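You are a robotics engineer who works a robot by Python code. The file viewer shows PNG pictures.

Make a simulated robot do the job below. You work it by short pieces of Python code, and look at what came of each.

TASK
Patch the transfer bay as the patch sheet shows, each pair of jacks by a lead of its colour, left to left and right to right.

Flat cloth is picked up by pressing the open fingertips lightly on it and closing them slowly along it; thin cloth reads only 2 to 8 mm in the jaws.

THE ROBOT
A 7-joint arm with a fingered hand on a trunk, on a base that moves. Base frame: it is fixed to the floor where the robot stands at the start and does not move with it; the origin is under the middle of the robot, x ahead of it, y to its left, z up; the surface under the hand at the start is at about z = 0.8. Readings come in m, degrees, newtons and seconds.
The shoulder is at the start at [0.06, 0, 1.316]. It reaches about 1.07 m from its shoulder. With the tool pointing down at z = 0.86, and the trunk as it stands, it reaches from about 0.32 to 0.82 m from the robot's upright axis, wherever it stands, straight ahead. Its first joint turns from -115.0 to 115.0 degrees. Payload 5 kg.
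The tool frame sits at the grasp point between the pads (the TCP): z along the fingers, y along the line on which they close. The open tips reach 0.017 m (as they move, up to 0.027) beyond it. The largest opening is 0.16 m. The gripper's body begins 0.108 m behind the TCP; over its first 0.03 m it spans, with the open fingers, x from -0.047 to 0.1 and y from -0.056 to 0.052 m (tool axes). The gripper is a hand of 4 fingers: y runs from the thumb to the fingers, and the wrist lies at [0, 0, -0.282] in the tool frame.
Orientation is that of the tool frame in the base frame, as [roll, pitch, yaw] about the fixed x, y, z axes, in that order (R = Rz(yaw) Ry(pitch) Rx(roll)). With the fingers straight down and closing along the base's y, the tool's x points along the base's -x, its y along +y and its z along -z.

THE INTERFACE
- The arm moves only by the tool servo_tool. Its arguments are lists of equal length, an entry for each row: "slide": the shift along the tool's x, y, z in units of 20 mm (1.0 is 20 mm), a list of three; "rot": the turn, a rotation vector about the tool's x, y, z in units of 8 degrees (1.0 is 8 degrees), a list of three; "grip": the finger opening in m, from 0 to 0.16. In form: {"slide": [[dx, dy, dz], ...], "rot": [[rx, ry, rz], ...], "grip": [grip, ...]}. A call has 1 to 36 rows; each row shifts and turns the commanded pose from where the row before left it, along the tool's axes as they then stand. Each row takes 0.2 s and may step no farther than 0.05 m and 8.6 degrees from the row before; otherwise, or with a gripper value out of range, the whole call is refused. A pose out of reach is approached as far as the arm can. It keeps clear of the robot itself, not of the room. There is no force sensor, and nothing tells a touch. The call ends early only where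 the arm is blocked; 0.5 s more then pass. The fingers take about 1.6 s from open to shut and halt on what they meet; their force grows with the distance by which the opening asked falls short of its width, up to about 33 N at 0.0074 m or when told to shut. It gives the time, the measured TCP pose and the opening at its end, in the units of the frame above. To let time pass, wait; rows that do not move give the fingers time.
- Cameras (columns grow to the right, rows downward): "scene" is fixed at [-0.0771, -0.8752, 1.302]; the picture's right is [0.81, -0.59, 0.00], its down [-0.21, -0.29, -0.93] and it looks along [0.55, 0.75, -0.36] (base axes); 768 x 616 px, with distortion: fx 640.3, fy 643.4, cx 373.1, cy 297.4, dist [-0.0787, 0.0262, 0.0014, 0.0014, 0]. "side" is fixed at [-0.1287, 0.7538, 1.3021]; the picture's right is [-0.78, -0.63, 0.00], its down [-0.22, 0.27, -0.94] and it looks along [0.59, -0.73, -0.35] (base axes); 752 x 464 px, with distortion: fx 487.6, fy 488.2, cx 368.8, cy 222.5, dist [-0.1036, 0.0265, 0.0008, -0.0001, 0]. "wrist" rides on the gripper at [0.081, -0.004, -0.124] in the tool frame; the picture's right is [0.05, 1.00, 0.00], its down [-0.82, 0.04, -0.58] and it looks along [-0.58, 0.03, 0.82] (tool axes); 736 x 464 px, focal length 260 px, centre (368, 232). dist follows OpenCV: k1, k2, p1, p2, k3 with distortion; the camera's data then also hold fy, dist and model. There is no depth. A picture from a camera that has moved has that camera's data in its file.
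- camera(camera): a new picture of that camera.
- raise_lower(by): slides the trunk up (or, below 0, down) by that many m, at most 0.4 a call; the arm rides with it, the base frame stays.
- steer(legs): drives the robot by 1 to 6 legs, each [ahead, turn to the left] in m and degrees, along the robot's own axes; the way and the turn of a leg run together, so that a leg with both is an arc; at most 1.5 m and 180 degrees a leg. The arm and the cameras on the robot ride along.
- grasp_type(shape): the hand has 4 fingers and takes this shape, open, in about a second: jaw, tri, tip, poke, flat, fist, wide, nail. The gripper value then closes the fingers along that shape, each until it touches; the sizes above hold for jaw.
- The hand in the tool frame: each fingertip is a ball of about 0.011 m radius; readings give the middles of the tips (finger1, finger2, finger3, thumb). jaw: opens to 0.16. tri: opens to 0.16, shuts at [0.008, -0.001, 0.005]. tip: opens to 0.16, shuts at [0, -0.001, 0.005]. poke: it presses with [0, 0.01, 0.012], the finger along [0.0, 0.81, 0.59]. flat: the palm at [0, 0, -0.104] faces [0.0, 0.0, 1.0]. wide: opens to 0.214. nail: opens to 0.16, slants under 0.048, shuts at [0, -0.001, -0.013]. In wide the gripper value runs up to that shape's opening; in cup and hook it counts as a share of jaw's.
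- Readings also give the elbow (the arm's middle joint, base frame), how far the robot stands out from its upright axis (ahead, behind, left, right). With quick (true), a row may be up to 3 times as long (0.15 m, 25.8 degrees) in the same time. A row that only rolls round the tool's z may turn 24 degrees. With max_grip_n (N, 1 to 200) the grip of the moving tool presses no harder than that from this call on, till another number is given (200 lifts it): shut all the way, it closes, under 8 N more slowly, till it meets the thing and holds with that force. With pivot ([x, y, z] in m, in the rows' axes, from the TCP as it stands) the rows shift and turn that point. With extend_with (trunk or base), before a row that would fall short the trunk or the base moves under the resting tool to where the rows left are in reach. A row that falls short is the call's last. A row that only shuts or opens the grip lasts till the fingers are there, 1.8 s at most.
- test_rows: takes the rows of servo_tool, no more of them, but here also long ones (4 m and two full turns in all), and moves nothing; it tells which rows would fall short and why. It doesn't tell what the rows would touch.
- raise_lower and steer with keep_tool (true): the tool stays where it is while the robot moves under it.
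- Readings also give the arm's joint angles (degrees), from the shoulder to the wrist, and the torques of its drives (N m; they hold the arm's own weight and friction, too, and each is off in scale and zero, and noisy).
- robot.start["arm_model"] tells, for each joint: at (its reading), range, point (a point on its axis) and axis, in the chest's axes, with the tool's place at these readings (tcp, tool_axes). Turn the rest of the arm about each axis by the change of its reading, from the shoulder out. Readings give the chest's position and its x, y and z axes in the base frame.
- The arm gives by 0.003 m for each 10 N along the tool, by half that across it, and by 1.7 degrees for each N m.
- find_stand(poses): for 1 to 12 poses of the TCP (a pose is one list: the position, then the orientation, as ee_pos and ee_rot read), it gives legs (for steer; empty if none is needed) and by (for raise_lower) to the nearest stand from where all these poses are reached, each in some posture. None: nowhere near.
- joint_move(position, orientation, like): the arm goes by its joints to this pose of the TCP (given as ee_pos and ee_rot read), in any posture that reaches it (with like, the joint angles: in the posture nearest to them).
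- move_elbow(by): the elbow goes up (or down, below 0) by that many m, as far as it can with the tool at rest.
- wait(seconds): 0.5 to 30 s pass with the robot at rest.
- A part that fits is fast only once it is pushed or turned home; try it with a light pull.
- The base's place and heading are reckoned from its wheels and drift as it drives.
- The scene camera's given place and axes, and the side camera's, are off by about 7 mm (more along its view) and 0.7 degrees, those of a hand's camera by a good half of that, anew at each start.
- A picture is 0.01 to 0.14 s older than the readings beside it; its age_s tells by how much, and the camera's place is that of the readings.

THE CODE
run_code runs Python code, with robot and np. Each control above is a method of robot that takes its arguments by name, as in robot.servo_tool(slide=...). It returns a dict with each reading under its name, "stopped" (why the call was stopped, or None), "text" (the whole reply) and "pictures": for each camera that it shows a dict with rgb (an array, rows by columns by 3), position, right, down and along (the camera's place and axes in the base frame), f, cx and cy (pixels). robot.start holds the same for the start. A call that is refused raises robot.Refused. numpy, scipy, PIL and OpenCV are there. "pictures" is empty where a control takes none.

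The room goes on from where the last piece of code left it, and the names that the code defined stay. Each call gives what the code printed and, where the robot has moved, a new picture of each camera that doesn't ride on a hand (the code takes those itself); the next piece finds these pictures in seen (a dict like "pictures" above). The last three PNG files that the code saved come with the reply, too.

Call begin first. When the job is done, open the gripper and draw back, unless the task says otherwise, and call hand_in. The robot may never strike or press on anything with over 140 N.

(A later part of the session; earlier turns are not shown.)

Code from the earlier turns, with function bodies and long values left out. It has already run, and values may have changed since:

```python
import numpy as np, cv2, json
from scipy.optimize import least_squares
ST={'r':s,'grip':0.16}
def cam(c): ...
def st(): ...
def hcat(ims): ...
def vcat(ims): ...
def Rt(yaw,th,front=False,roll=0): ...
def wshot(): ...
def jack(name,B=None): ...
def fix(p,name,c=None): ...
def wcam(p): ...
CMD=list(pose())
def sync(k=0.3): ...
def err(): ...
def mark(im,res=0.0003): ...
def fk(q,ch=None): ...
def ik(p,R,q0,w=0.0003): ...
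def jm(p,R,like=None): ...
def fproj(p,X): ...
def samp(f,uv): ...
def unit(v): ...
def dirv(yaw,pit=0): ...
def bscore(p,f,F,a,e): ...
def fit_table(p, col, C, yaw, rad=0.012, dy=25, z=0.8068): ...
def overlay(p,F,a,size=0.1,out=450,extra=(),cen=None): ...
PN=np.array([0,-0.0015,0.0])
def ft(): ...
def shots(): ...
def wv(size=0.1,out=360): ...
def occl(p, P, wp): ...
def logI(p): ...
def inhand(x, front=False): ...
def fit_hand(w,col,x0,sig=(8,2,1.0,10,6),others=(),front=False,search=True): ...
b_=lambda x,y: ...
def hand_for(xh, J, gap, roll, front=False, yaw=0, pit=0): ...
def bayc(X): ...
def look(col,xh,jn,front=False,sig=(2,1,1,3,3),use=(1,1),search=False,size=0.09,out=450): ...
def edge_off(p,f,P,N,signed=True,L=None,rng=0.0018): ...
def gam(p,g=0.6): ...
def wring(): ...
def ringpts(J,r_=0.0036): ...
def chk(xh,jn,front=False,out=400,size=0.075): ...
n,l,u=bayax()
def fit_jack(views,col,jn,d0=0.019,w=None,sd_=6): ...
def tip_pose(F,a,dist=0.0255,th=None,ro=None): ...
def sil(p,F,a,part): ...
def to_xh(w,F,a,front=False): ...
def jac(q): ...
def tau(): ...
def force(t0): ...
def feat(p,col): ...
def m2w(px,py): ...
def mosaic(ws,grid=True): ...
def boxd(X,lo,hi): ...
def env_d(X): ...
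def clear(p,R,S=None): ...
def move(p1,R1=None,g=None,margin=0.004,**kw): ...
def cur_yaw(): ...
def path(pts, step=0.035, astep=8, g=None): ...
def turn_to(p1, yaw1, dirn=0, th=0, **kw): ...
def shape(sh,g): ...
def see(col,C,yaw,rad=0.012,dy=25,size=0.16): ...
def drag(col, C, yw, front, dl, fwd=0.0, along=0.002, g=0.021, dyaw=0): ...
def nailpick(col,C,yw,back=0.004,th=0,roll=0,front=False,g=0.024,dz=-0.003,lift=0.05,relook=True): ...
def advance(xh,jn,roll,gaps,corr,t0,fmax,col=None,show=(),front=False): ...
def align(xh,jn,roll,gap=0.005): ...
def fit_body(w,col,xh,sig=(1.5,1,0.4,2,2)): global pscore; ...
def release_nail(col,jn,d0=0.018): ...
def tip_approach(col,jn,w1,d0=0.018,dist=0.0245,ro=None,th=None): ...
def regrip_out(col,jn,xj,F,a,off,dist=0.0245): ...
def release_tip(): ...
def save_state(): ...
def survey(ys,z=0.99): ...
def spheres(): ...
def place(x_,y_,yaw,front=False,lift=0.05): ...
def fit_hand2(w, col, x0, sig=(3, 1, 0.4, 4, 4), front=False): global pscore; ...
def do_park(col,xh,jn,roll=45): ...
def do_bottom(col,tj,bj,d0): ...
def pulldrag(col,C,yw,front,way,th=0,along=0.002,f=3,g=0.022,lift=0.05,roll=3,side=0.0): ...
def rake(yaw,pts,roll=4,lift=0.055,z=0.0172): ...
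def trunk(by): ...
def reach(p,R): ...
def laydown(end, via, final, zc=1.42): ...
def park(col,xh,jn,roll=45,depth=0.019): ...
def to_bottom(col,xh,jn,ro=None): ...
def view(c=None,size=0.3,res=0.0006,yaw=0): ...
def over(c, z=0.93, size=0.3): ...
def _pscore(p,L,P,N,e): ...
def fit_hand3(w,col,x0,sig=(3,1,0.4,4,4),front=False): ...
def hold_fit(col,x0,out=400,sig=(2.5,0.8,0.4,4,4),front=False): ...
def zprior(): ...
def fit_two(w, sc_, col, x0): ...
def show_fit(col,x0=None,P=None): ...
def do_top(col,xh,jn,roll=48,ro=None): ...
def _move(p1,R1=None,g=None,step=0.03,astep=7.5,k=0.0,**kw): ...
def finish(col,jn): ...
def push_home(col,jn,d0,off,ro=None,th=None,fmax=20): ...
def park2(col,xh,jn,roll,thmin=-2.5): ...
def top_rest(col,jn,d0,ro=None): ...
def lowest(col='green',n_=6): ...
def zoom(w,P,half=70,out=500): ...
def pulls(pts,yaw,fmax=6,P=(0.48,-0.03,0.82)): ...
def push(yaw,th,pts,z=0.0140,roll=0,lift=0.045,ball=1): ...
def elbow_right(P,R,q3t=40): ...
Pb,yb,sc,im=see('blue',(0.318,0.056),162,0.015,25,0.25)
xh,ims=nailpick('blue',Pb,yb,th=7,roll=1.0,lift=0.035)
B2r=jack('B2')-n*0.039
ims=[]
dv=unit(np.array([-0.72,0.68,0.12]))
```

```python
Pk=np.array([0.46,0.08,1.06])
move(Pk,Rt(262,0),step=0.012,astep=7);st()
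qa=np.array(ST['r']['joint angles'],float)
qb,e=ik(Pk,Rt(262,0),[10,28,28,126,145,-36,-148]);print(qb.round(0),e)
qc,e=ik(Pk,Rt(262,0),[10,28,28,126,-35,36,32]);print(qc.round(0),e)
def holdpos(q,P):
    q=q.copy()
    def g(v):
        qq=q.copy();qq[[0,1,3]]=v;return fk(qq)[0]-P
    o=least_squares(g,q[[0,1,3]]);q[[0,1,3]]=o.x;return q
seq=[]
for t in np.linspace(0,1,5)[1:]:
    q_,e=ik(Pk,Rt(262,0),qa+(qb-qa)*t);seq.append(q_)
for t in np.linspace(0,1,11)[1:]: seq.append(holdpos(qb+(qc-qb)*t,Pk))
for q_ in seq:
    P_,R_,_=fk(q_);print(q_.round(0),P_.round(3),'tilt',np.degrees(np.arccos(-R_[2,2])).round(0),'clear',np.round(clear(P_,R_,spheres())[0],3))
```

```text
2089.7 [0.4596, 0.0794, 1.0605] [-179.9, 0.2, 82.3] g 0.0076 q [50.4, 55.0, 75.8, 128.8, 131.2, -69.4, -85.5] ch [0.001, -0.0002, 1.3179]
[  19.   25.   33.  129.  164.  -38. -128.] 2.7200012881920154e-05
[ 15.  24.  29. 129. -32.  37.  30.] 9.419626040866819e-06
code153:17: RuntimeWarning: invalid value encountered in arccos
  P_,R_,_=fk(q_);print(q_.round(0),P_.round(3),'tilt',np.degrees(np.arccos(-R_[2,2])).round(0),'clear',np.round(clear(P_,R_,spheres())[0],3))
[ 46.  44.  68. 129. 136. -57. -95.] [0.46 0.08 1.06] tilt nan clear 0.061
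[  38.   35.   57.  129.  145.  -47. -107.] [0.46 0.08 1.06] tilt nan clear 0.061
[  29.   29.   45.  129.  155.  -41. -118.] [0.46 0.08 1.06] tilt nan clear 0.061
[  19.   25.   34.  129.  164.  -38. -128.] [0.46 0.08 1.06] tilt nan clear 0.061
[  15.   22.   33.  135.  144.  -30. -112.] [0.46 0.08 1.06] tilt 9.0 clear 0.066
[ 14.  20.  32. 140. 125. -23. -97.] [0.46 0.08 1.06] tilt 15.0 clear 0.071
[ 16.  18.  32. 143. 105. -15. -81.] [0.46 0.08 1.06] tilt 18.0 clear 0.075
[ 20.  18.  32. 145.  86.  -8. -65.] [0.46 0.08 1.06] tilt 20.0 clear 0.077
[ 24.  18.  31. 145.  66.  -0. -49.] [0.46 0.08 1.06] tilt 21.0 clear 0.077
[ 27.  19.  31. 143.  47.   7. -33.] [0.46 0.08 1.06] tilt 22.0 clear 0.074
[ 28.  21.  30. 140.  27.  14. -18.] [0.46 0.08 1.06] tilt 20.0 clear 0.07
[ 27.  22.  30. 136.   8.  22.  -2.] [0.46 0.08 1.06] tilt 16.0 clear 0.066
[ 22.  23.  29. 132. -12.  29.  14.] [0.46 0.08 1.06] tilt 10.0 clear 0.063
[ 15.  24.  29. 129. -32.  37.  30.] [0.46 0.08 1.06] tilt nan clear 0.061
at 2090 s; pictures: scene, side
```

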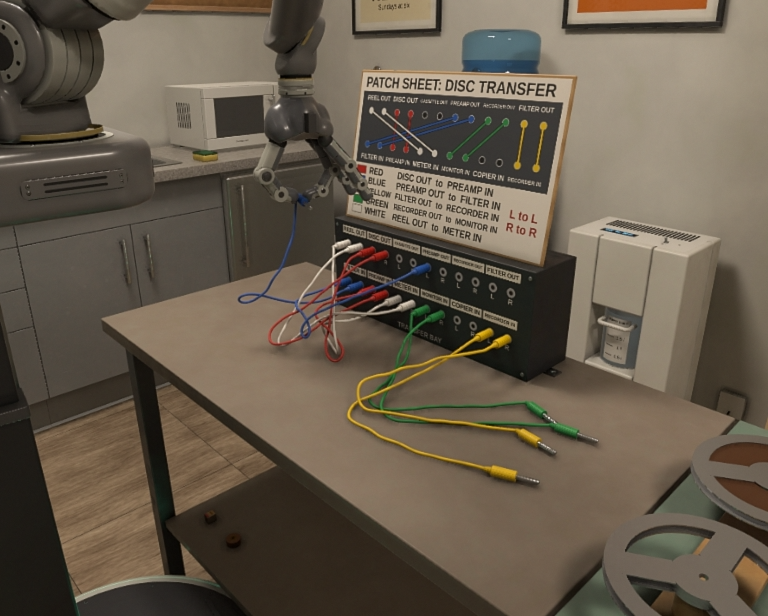

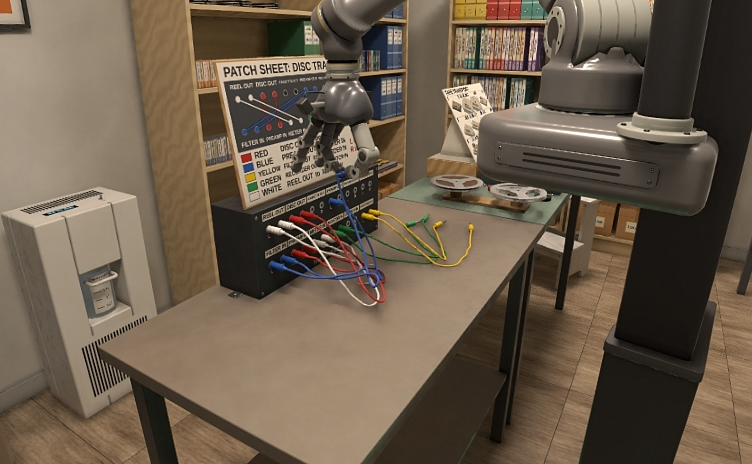

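```python
Pk=np.array([0.472,0.11,1.05]);move(Pk,Rt(262,0),step=0.012)
qa=np.array(ST['r']['joint angles'],float)
qb,e=ik(Pk,Rt(262,0),[27,30,46,127,153,-42,-114]);qc,e=ik(Pk,Rt(262,0),[15,28,33,126,-35,38,35])
seq=[ik(Pk,Rt(262,0),qa+(qb-qa)*t)[0] for t in (0.33,0.66,1)]+[holdpos(qb+(qc-qb)*t,Pk) for t in np.linspace(0,1,11)[1:]]
print(max(q_[3] for q_ in seq))
for q_ in seq:
    P_,R_,_=fk(q_);U_,_,V_=np.linalg.svd(R_);R_=U_@V_
    assert clear(P_,R_,spheres())[0]>0.03
    r_=jm(P_,R_,q_)
    if np.abs(np.array(r_['joint angles'])-q_).max()>15: print('deviates');break
st();ft()
```

```text
142.73534528828304
jm [0.5994 0.4996 0.0999] [ 0.0991 -0.0141 -0.    ] [39.7, 46.8, 65.5, 125.6, 135.4, -58.2, -91.5]
jm [-0.1006 -0.7004 -0.9001] [0.113  0.085  0.1001] [33.5, 39.3, 56.6, 125.8, 141.8, -49.6, -100.5]
jm [-0.2 -0.8 -0.9] [0.0137 0.0991 0.2   ] [26.1, 33.7, 47.0, 125.9, 149.5, -43.4, -109.9]
jm [0.8 0.3 1.2] [-0.1015  0.146  -0.197 ] [21.4, 28.5, 44.5, 132.2, 133.1, -35.6, -96.6]
jm [-0.  -0.7  0.1] [-0.0035  0.0435 -0.354 ] [19.3, 25.3, 41.1, 137.7, 114.6, -26.3, -82.2]
jm [0.9 0.  0.5] [0.108  0.1121 0.0199] [20.5, 23.3, 38.6, 141.2, 95.4, -17.1, -67.9]
jm [ 0.0001  0.4    -0.9   ] [-0.0829  0.1503 -0.048 ] [23.5, 23.0, 37.1, 142.6, 75.5, -9.1, -51.9]
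jm [-0.0996 -1.2002  0.0999] [0.0801 0.0429 0.3034] [30.0, 24.6, 39.3, 142.2, 62.5, -2.8, -42.8]
jm [ 0.7008 -0.1007  0.0998] [-0.2325 -0.1019  0.2795] [31.5, 25.3, 37.6, 140.1, 34.4, 5.5, -18.5]
jm [-0.4994  0.4995 -1.5001] [-0.261   0.0756  0.0085] [29.6, 26.2, 34.5, 136.3, 21.0, 13.9, -8.8]
jm [-0.2999 -0.8001 -0.5   ] [ 0.0531 -0.0161  0.0796] [25.7, 27.1, 32.3, 132.0, 3.5, 21.9, 4.3]
jm [-0.1  0.7  0.4] [ 0.0171 -0.0533  0.0596] [19.3, 27.0, 30.9, 128.1, -15.6, 30.0, 20.0]
jm [-0.6    -0.7995  0.1993] [0.1127 0.085  0.    ] [10.6, 27.2, 28.8, 125.6, -34.1, 37.6, 34.7]
2107.1 [0.4713, 0.1101, 1.0513] [-179.9, -0.1, 82.0] g 0.0033 q [10.6, 27.2, 28.8, 125.6, -34.1, 37.6, 34.7] ch [0.0008, 0.0003, 1.318]
t 2107.1 w 0.0033 [ -0.2  11.4 -10.8] [ -0.1 -16.4 -14.1] idle [29.5 97.2  3. ] [-30.4  97.3   3.2]
at 2107 s; pictures: scene, side
```

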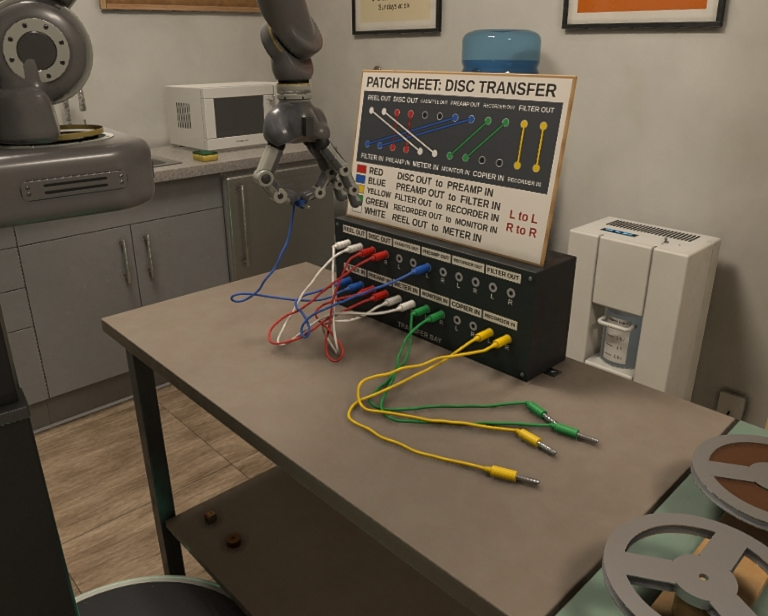

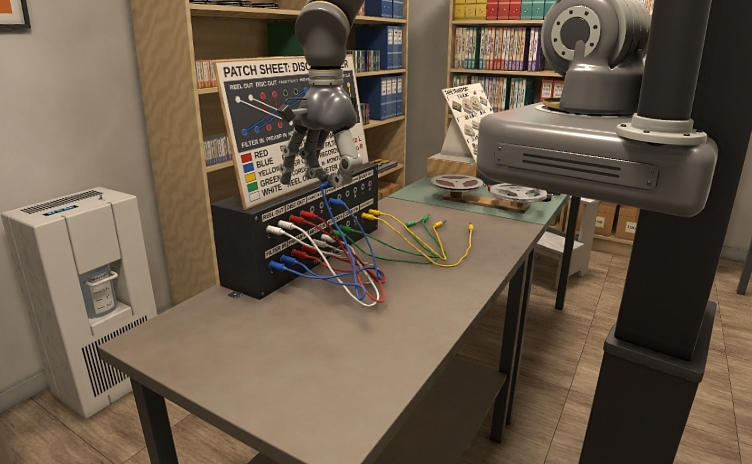

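```python
move([0.48,0.03,1.03],Rt(320,0),step=0.012,astep=7);move([0.50,-0.05,1.0],Rt(335,0),step=0.012)
xh[3]=0
xh,ims=show_fit('blue',xh,[0.51,-0.09,0.985]);move([0.53,-0.10,0.985],Rt(7,0),step=0.015);ft()
x,im=hold_fit('blue',xh)
s=fix(cam('scene'),'scene');d=fix(cam('side'),'side');P=(0.49,0.03,0.89)
vcat([hcat(ims+[im.resize((300,300))]),hcat([zoom(s,P,90,450),zoom(d,P,70,450)])]).save('a.png');st()
```

```text
wrist [20.  -1.5 -2.5 -2.4  0.3] 39 both [20.8 -1.5 -1.1 -3.2  0.3] 59 w 0.0033
t 2114.3 w 0.0033 [ -0.2  11.4 -10.8] [ -0.1 -16.4 -14.1] idle [29.5 94.8  3.9] [-29.9  95.8   4.5]
in hand [20.2 -1.6 -1.  -3.9  0.5] 40.1 w 0.0033
2114.3 [0.5292, -0.1003, 0.9851] [-179.9, -0.2, -172.9] g 0.0033 q [45.5, 46.3, 40.1, 115.4, -61.7, 43.6, -79.9] ch [-0.0006, 0.0001, 1.3179]
at 2114 s; pictures: scene, side, a.png
```

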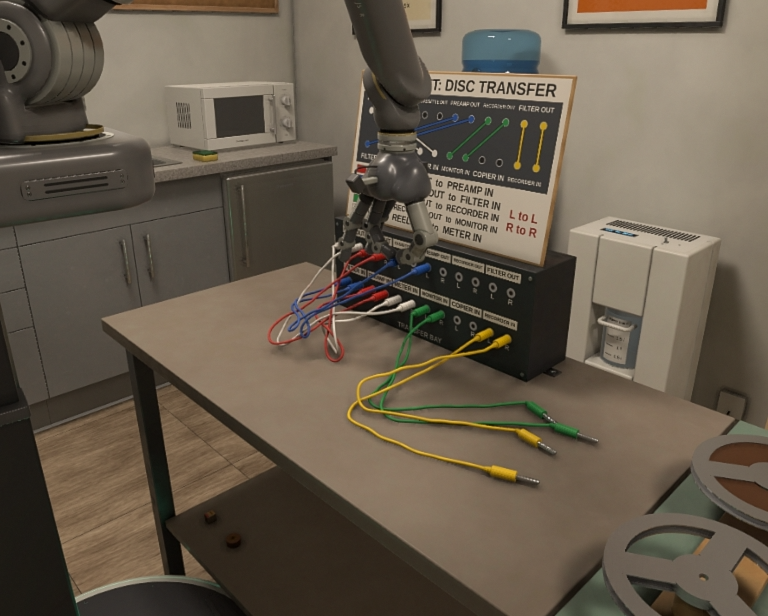

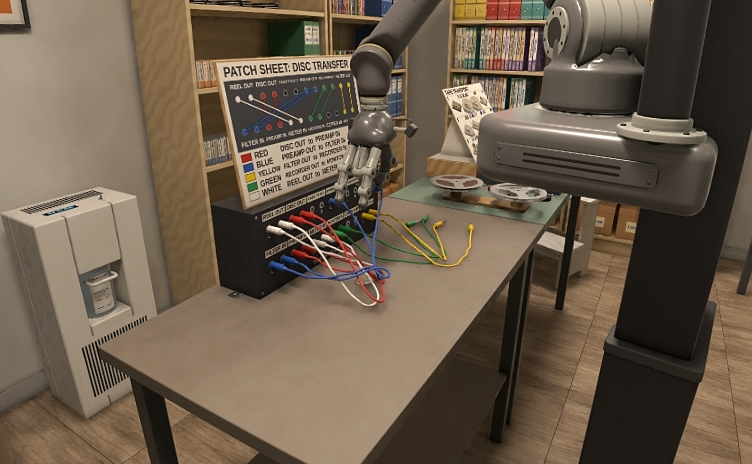

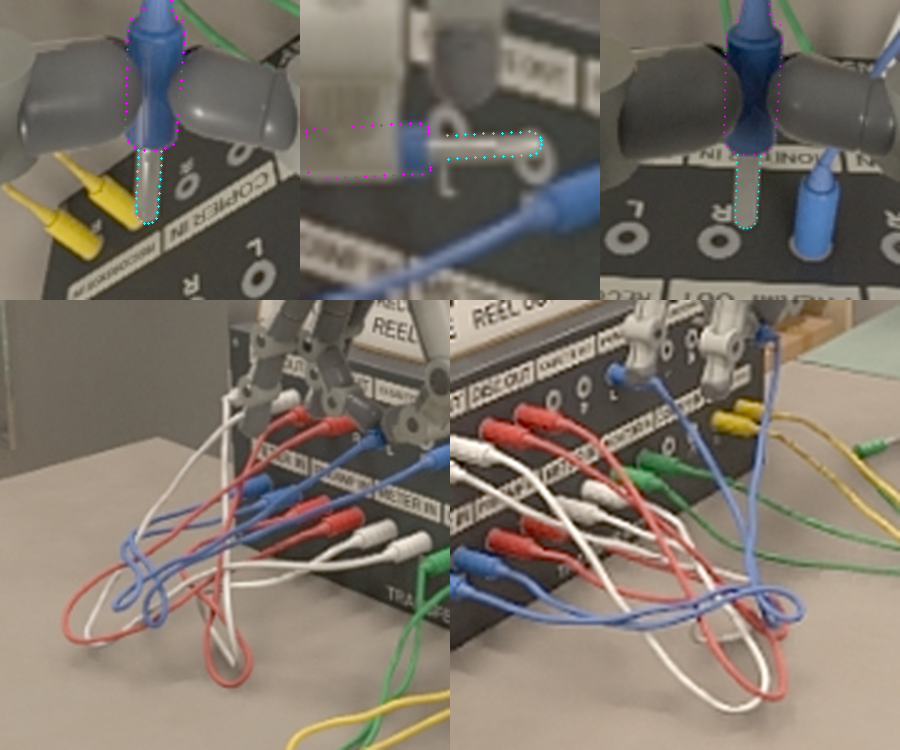

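```python
xh=np.array([20.2,-1.55,-1.6,-3.2,0.4])
d0,ims=park2('blue',xh,'T8',48);print(d0)
hcat(ims).save('a.png');st()
i2=top_rest('blue','T8',d0)
hcat(i2).save('b.png')
```

```text
nr 0 tip [-5.  -0.  -1.2] dir [-0.6  0.5] err [-0.3 -0.4 -1.3] w 0.0032 [1.1, -27.71, 12.36, -1.43, 1.37, 1.21, 0.09]
1: tip [ 0.3 -0.   0.1] F [-0.  1. -0.] | 4: tip [ 3.9 -0.   1.1] F [ 1.  0. -0.] | 7: tip [6.5 0.3 0.9] F [-0. -0.  0.] | 10: tip [9.2 1.  1.2] F [-0.  1.  0.] | 15: tip [13.3  0.7  0.4] F [-3.  1.  0.] | 20: tip [16.6  1.1  1.2] F [-7.  0.  2.]
0.01664629384025709
2123.2 [0.6016, -0.0993, 0.9459] [132.2, -1.9, -171.9] g 0.0031 q [56.9, 84.0, 52.9, 71.5, -42.8, 84.3, -138.7] ch [-0.0006, -0.0007, 1.3165]
parked [18.6 -1.2  0.3] 46 off [ 0.2 -0.2 -0.1] 4
26: [-50.9   0.   -0.1] F [-10.  -0.  -3.] w 6.6 | 32: [-44.1  -0.5  -0.2] F [-8. -0. -2.] w 5.7 | 37: [-40.9   0.4  -0.2] F [-10.  -1.  -4.] w 6.5 | 40: [-40.3   0.4  -0.1] F [-16.  -0.  -3.] w 6.4 | 42: [-39.9   0.2   0. ] F [-20.  -2.  -5.] w 6.5
HOME? T8 [29.9 -1.  -0.8] 17
2146.5 [0.5556, -0.1254, 1.0157] [169.3, 24.8, -177.5] g 0.0211 q [62.2, 41.0, 41.2, 125.8, -26.2, 7.9, -105.2] ch [0.0, 0.0004, 1.3116]
at 2147 s; pictures: scene, side, a.png, b.png
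```

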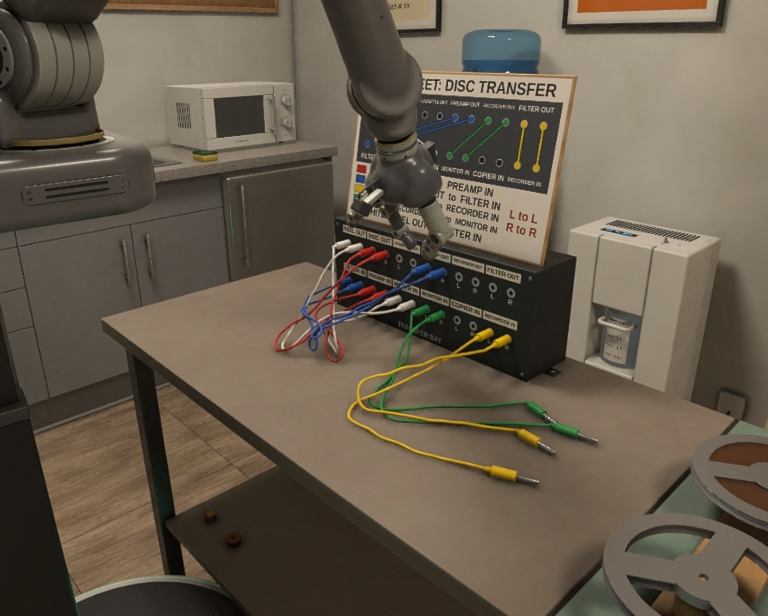

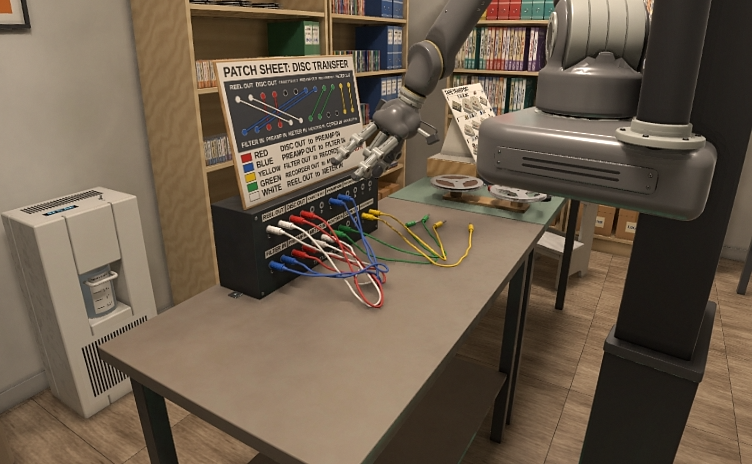

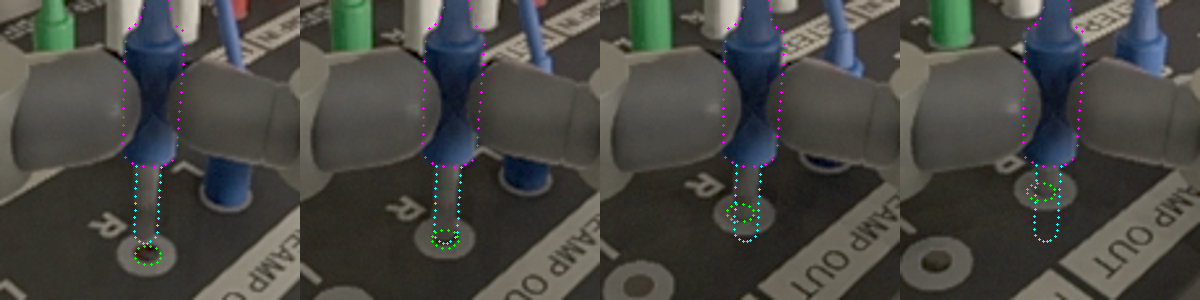

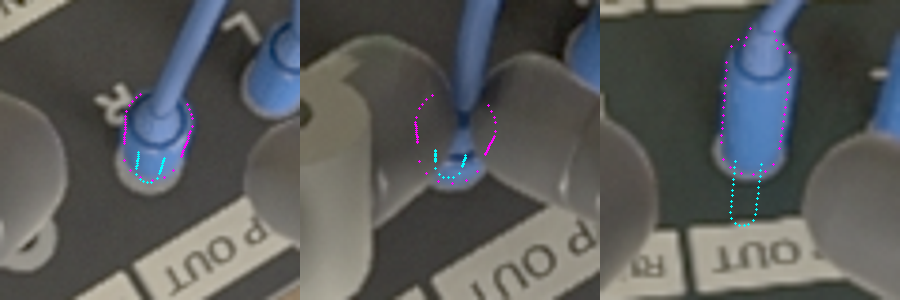

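```python
move([0.49,-0.15,1.03],Rt(7,0),g=0.16)
move([0.50,-0.20,1.0],Rt(7,0));w1=wcam(wshot())
move([0.50,-0.30,0.97],Rt(7,0));w2=wcam(wshot())
move([0.56,-0.40,0.97],Rt(0,8));w3=wcam(wshot())
im3,w=view((0.53,-0.38),0.36)
d=fix(cam('side'),'side');P=(0.48,-0.2,0.82)
vcat([hcat([zoom(w1,P,150,600),zoom(w2,P,160,600)]),hcat([zoom(d,(0.48,-0.25,0.82),75,600),im3])]).save('a.png');st()
```

```text
2151.1 [0.5598, -0.4001, 0.9711] [-180.0, 7.9, -180.0] g 0.16 q [58.0, 54.0, 24.4, 88.8, -35.3, 42.1, -125.5] ch [-0.0006, 0.0012, 1.3121]
at 2151 s; pictures: scene, side, a.png
```

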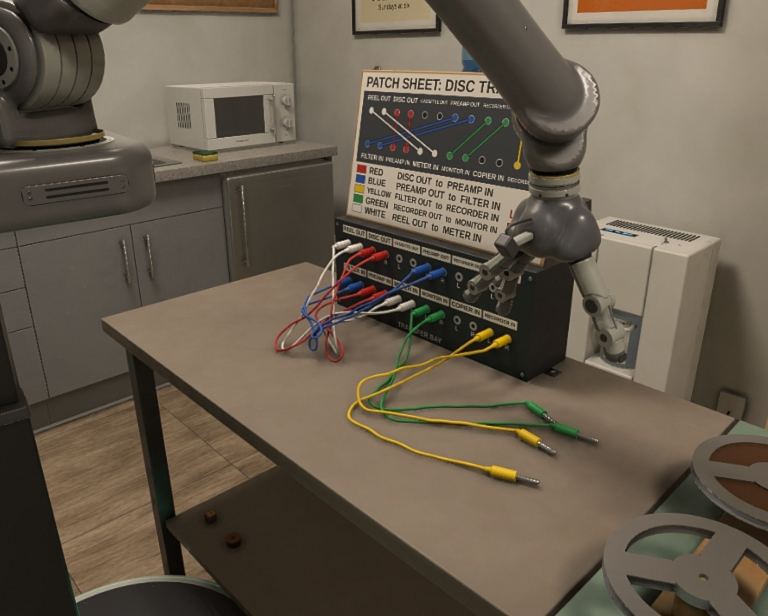

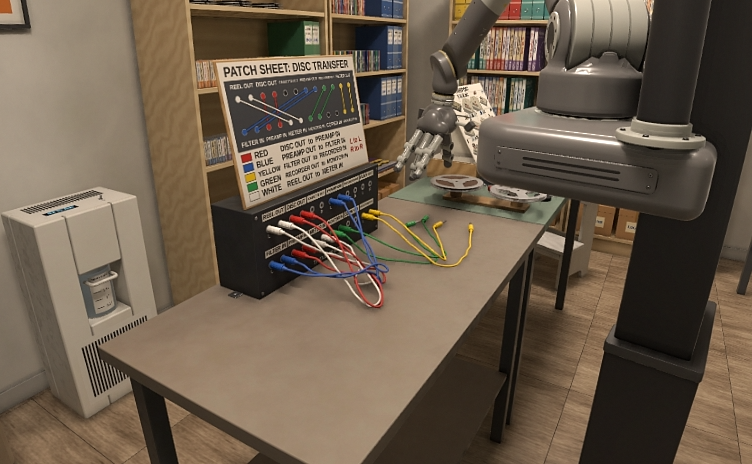

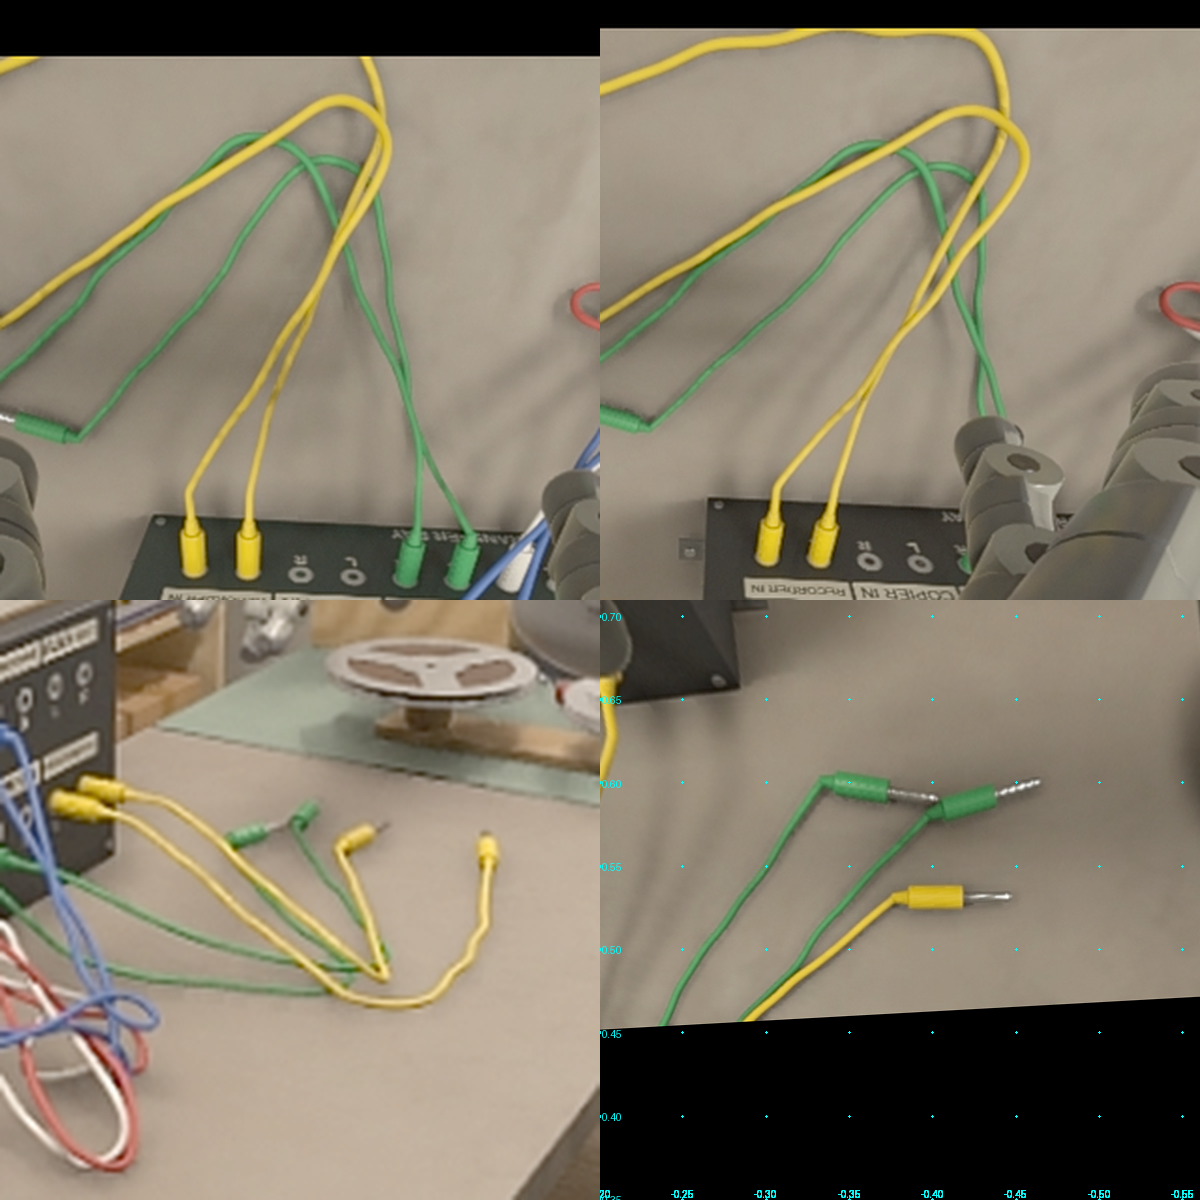

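```python
move([0.52,-0.42,0.97],Rt(0,0));turn_to([0.56,-0.42,0.94],-95,-1,astep=8);shape('nail',0.024)
move([0.595,-0.37,0.875],Rt(-97,3),step=0.015)
Pg,yg,sc,im=see('green',(0.597,-0.358),-99,0.01,20,0.25);im.save('b.png');assert sc>0.4
for z_ in (0.84,0.80):
    Rr=Rt(yg,5,False,0.5);G=np.array([Pg[0],Pg[1],z_])-dirv(yg)*0.004;print(clear(G-Rr@PN,Rr))
st()
```

```text
plug green [ 0.5956 -0.3581  0.8068] -99.1 score 0.57
(np.float64(0.02215591310318862), 3)
(np.float64(0.02215591310318862), 3)
2160.1 [0.5935, -0.3707, 0.8764] [179.8, 3.1, 82.8] g 0.0244 q [32.5, 65.0, -1.7, 76.6, -13.0, 42.9, -35.7] ch [-0.0009, 0.001, 1.3121]
at 2160 s; pictures: scene, side, b.png
```

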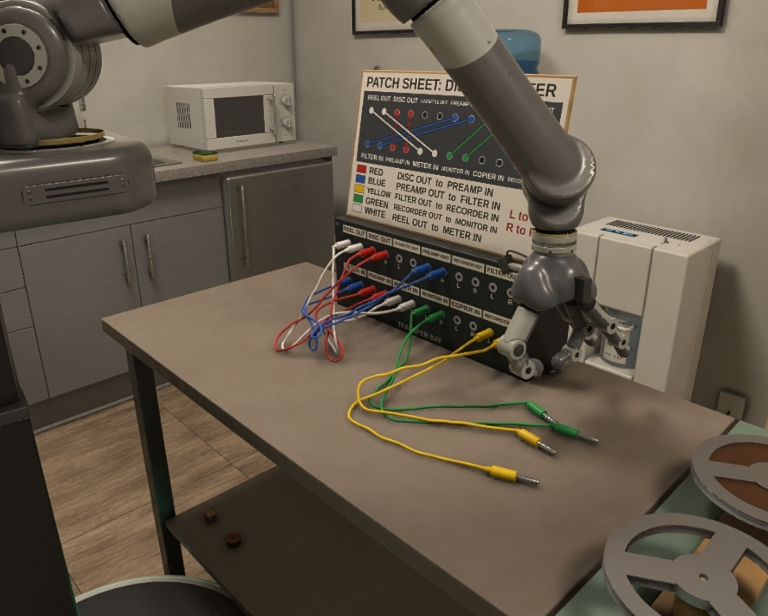

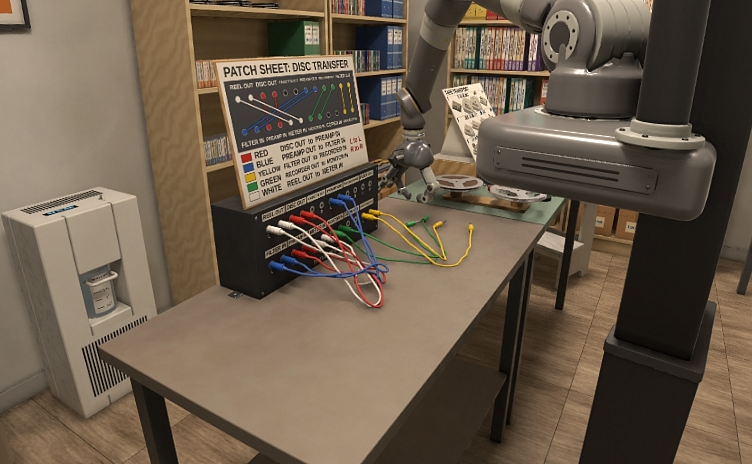

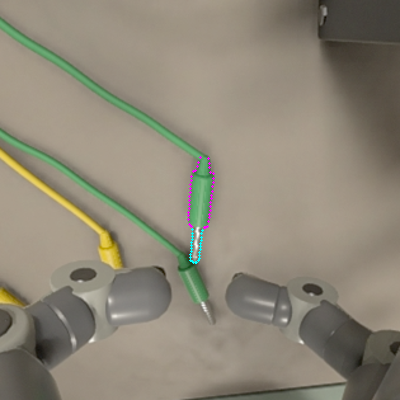

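```python
xh,ims=nailpick('green',Pg,yg,th=5,roll=0.5,lift=0.04)
move([0.56,-0.36,0.90],Rt(-99,3),step=0.012);move([0.50,-0.33,0.97],Rt(-85,0),step=0.012)
move([0.48,-0.22,0.99],Rt(-45,0),step=0.012,astep=6);ft()
xh,i2=show_fit('green',xh,[0.50,-0.16,0.985]);move([0.53,-0.14,0.985],Rt(7,0),step=0.015);ft()
hcat(ims+i2).save('a.png');st()
```

```text
plug green [ 0.5958 -0.3588  0.8068] -99.7 score 0.58
down z 0.7985 [ 0.5 -0.7  1.5] [ 0.  -0.2  1.8] [0.8096 0.8101 0.8173 0.8129]
shut 0.012
lift 0.0074
t 2166.6 w 0.0056 [ -0.5  11.3 -11.6] [  0.2 -18.2 -13.8] idle [31.  95.5  3.4] [-29.5  95.6   4.1]
in hand [19.6 -2.3 -7.3  6.1  0.1] 28.3 w 0.0056
t 2173.1 w 0.0055 [ -0.5  11.3 -11.6] [  0.2 -18.2 -13.8] idle [31.  95.5  3.4] [-29.5  95.6   4.1]
wrist [20.3 -2.2 -5.9  6.2 -0.5] 28 both [20.  -2.2 -6.2  5.3 -0.3] 44 w 0.0055
t 2176.2 w 0.0055 [ -0.5  11.3 -11.6] [  0.2 -18.2 -13.8] idle [31.  95.5  3.4] [-29.5  95.6   4.1]
2176.2 [0.5281, -0.1408, 0.9838] [-179.7, 0.1, -173.2] g 0.0055 q [35.9, 40.2, 23.0, 114.1, -39.0, 36.2, -98.1] ch [-0.0007, 0.0012, 1.3121]
at 2176 s; pictures: scene, side, a.png
```

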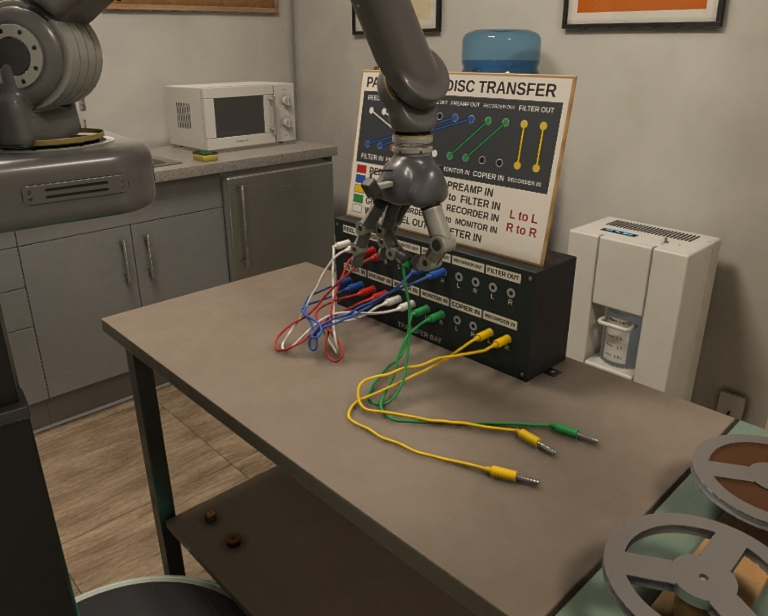

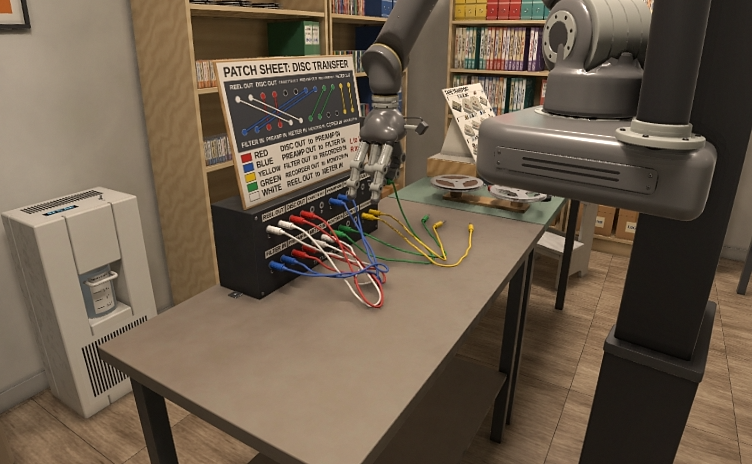

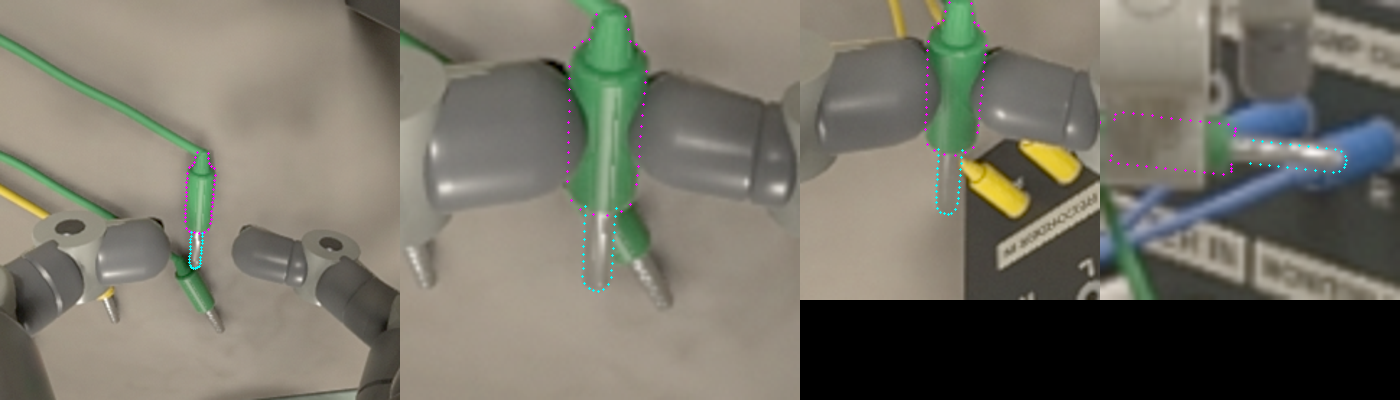

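```python
d0,ims=park2('green',xh,'T9',48);print(d0)
hcat(ims).save('a.png');st()
i2=top_rest('green','T9',d0)
hcat(i2).save('b.png')
```

```text
nr 0 tip [-5.6  0.3 -0.7] dir [ 0.1 -0. ] err [-1.4 -0.6 -1.1] w 0.0055 [0.42, -27.85, 10.52, -3.51, 1.35, 1.23, 0.11]
1: tip [-0.  -0.3 -0.1] F [ 0. -0.  1.] | 4: tip [3.2 0.5 0.9] F [ 0.  0. -0.] | 7: tip [ 5.9 -0.1  0.7] F [ 0.  0. -0.] | 10: tip [ 8.6 -0.7  1. ] F [-0.  0. -1.] | 15: tip [12.2 -1.3 -0.4] F [-5.  1. -0.] | 20: tip [18.2 -1.1 -0. ] F [-4.  0. -1.]
0.018188150316309864
2186.0 [0.6077, -0.1327, 0.9421] [131.9, 3.7, -176.8] g 0.0036 q [57.4, 78.5, 43.2, 73.5, -26.0, 77.0, -147.7] ch [-0.0006, -0.0007, 1.3124]
parked [17.2  0.8 -0.5] 42 off [ 1.  -0.2  0. ] 4
26: [-52.   -2.1  -0.1] F [-12.  -0.   0.] w 6.0 | 32: [-45.   -1.7   0.4] F [-11.  -0.   1.] w 6.0 | 37: [-41.4  -1.8   0.4] F [-13.   1.  -2.] w 6.0 | 40: [-40.6  -1.4   0.5] F [-19.   1.  -2.] w 6.0 | 42: [-40.2  -1.3   0.6] F [-22.   2.  -2.] w 6.0
HOME? T9 [29.7  0.  -0.5] 17
2209.0 [0.5585, -0.1645, 1.015] [169.0, 24.9, -177.7] g 0.0203 q [63.6, 41.6, 38.5, 122.2, -6.2, 11.4, -129.9] ch [-0.0002, -0.0007, 1.3128]
at 2209 s; pictures: scene, side, a.png, b.png
```

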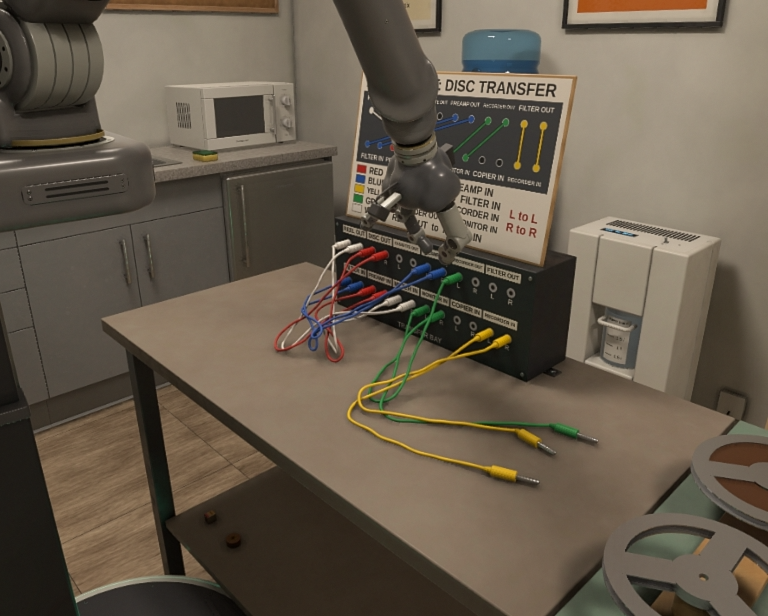

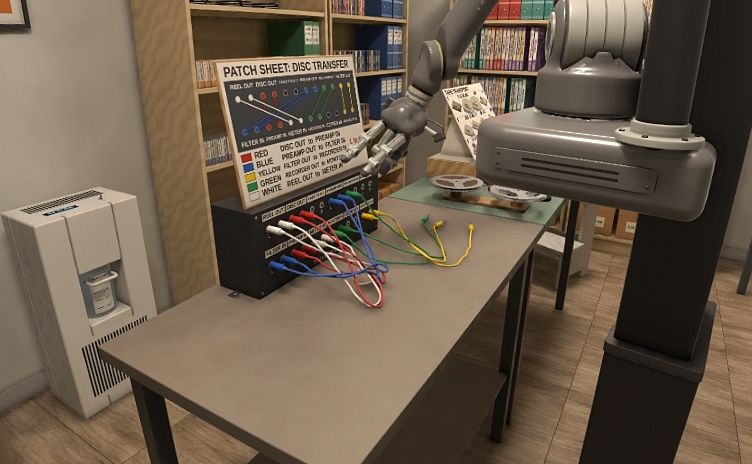

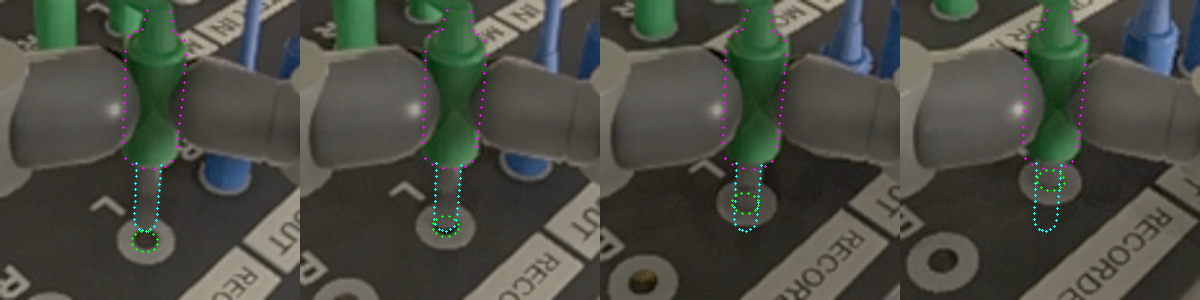

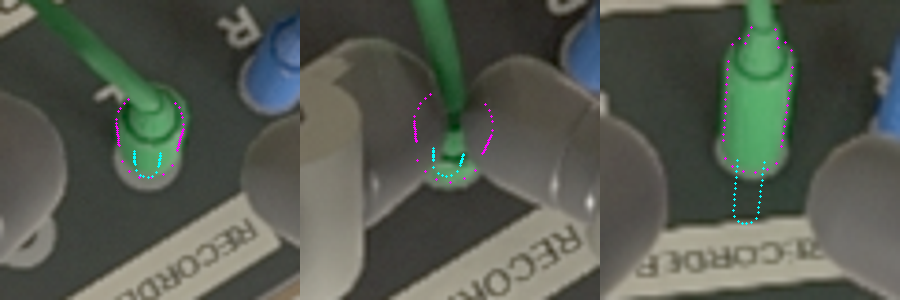

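```python
move([0.49,-0.2,1.02],Rt(7,0));move([0.50,-0.38,0.98],Rt(-20,0));move([0.57,-0.43,0.90],Rt(-75,0),g=0.022);move([0.587,-0.425,0.87],Rt(-75,0))
Pg,yg,sc,im=see('green',(0.588,-0.422),-75,0.012,25,0.25);assert sc>0.4
Pg,yg,sc,im2=pulldrag('green',Pg,yg,False,[(0.598,-0.443,-75),(0.606,-0.463,-75)],along=0.002)
im3,w=view((0.55,-0.43),0.3)
hcat([im,im2,im3]).save('a.png');st()
```

```text
plug green [ 0.5856 -0.4205  0.8068] -73.8 score 0.58
down [0.  0.4 0.1] [ 0.6 -0.2 -0.6]
w 0.0027 [0.  0.3 0.2]
w 0.0025 [-0.6  0.   2.6] [-0.3  0.6  0.7]
w 0.0028 [-0.  -0.2  2.3] [ 0.3  0.4 -0.6]
plug green [ 0.6047 -0.4597  0.8068] -73.2 score 0.55
2223.6 [0.6072, -0.4634, 0.8715] [177.2, 0.1, 105.2] g 0.0214 q [38.2, 74.6, -6.1, 55.9, -4.1, 56.5, -77.2] ch [0.0001, -0.0004, 1.3132]
at 2224 s; pictures: scene, side, a.png
```

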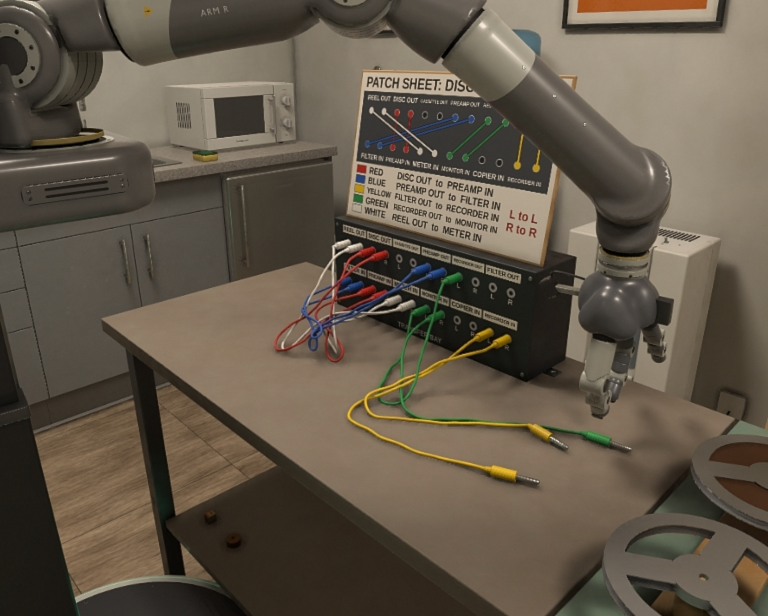

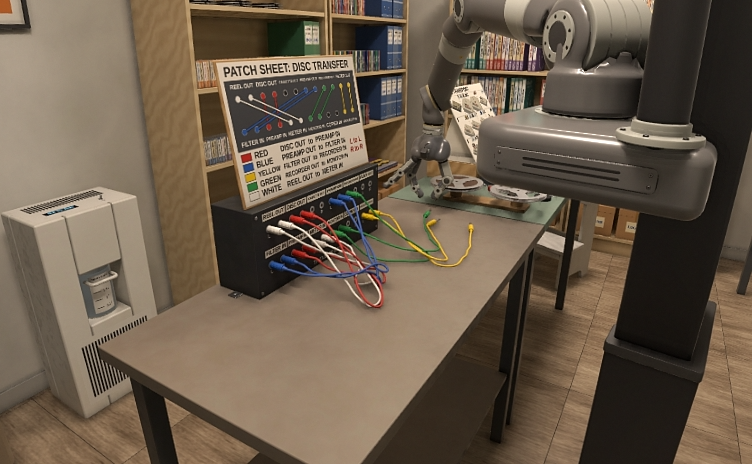

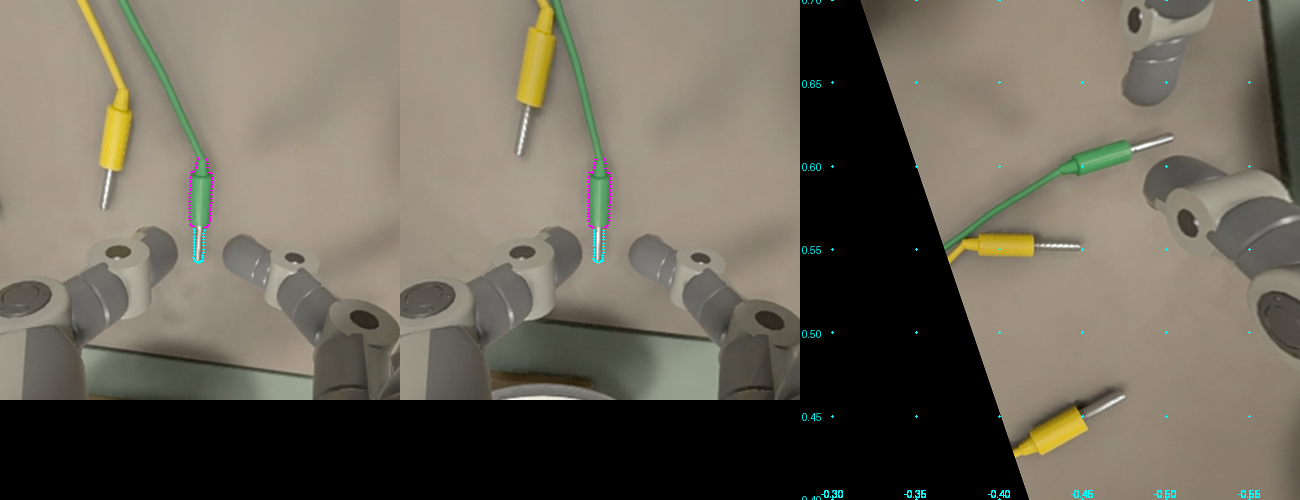

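```python
move(CMD[0]+[0,0,0.035],Rt(-73,0)); shape('nail',0.024)
xh,ims=nailpick('green',Pg,yg,th=5,roll=0.5,lift=0.04)
move([0.58,-0.40,0.91],Rt(-80,3),step=0.012);move([0.53,-0.34,0.97],Rt(-75,0),step=0.012)
move([0.50,-0.25,0.99],Rt(-45,0),step=0.012,astep=6);ft()
xh,i2=show_fit('green',xh,[0.51,-0.20,0.985]);move([0.535,-0.18,0.985],Rt(7,0),step=0.015);ft()
hcat(ims+i2).save('a.png');st()
```

```text
plug green [ 0.6053 -0.4622  0.8068] -73.2 score 0.61
down z 0.8 [ 0.2 -0.2  3. ] [0.3 0.6 2.8] [0.8133 0.8121 0.8183 0.8137]
shut 0.0125
lift 0.0081
t 2235.0 w 0.006 [  0.2  12.2 -11.5] [  0.8 -17.1 -14.8] idle [29.6 94.6  4. ] [-30.3  94.7   3.6]
in hand [20.4 -2.1 -7.3  4.1  0.6] 35.4 w 0.006
t 2241.7 w 0.006 [  0.2  12.2 -11.5] [  0.8 -17.1 -14.8] idle [29.6 94.6  4. ] [-30.3  94.7   3.6]
wrist [20.6 -2.1 -6.8  3.8  0.6] 40 both [20.4 -2.1 -6.9  3.4  0.6] 56 w 0.006
t 2244.6 w 0.006 [  0.2  12.2 -11.5] [  0.8 -17.1 -14.8] idle [29.6 94.6  4. ] [-30.3  94.7   3.6]
2244.6 [0.536, -0.1807, 0.9847] [-179.9, 0.0, -173.3] g 0.006 q [29.0, 39.8, 10.0, 110.4, -22.0, 35.8, -116.2] ch [-0.0004, 0.0002, 1.3113]
at 2245 s; pictures: scene, side, a.png
```

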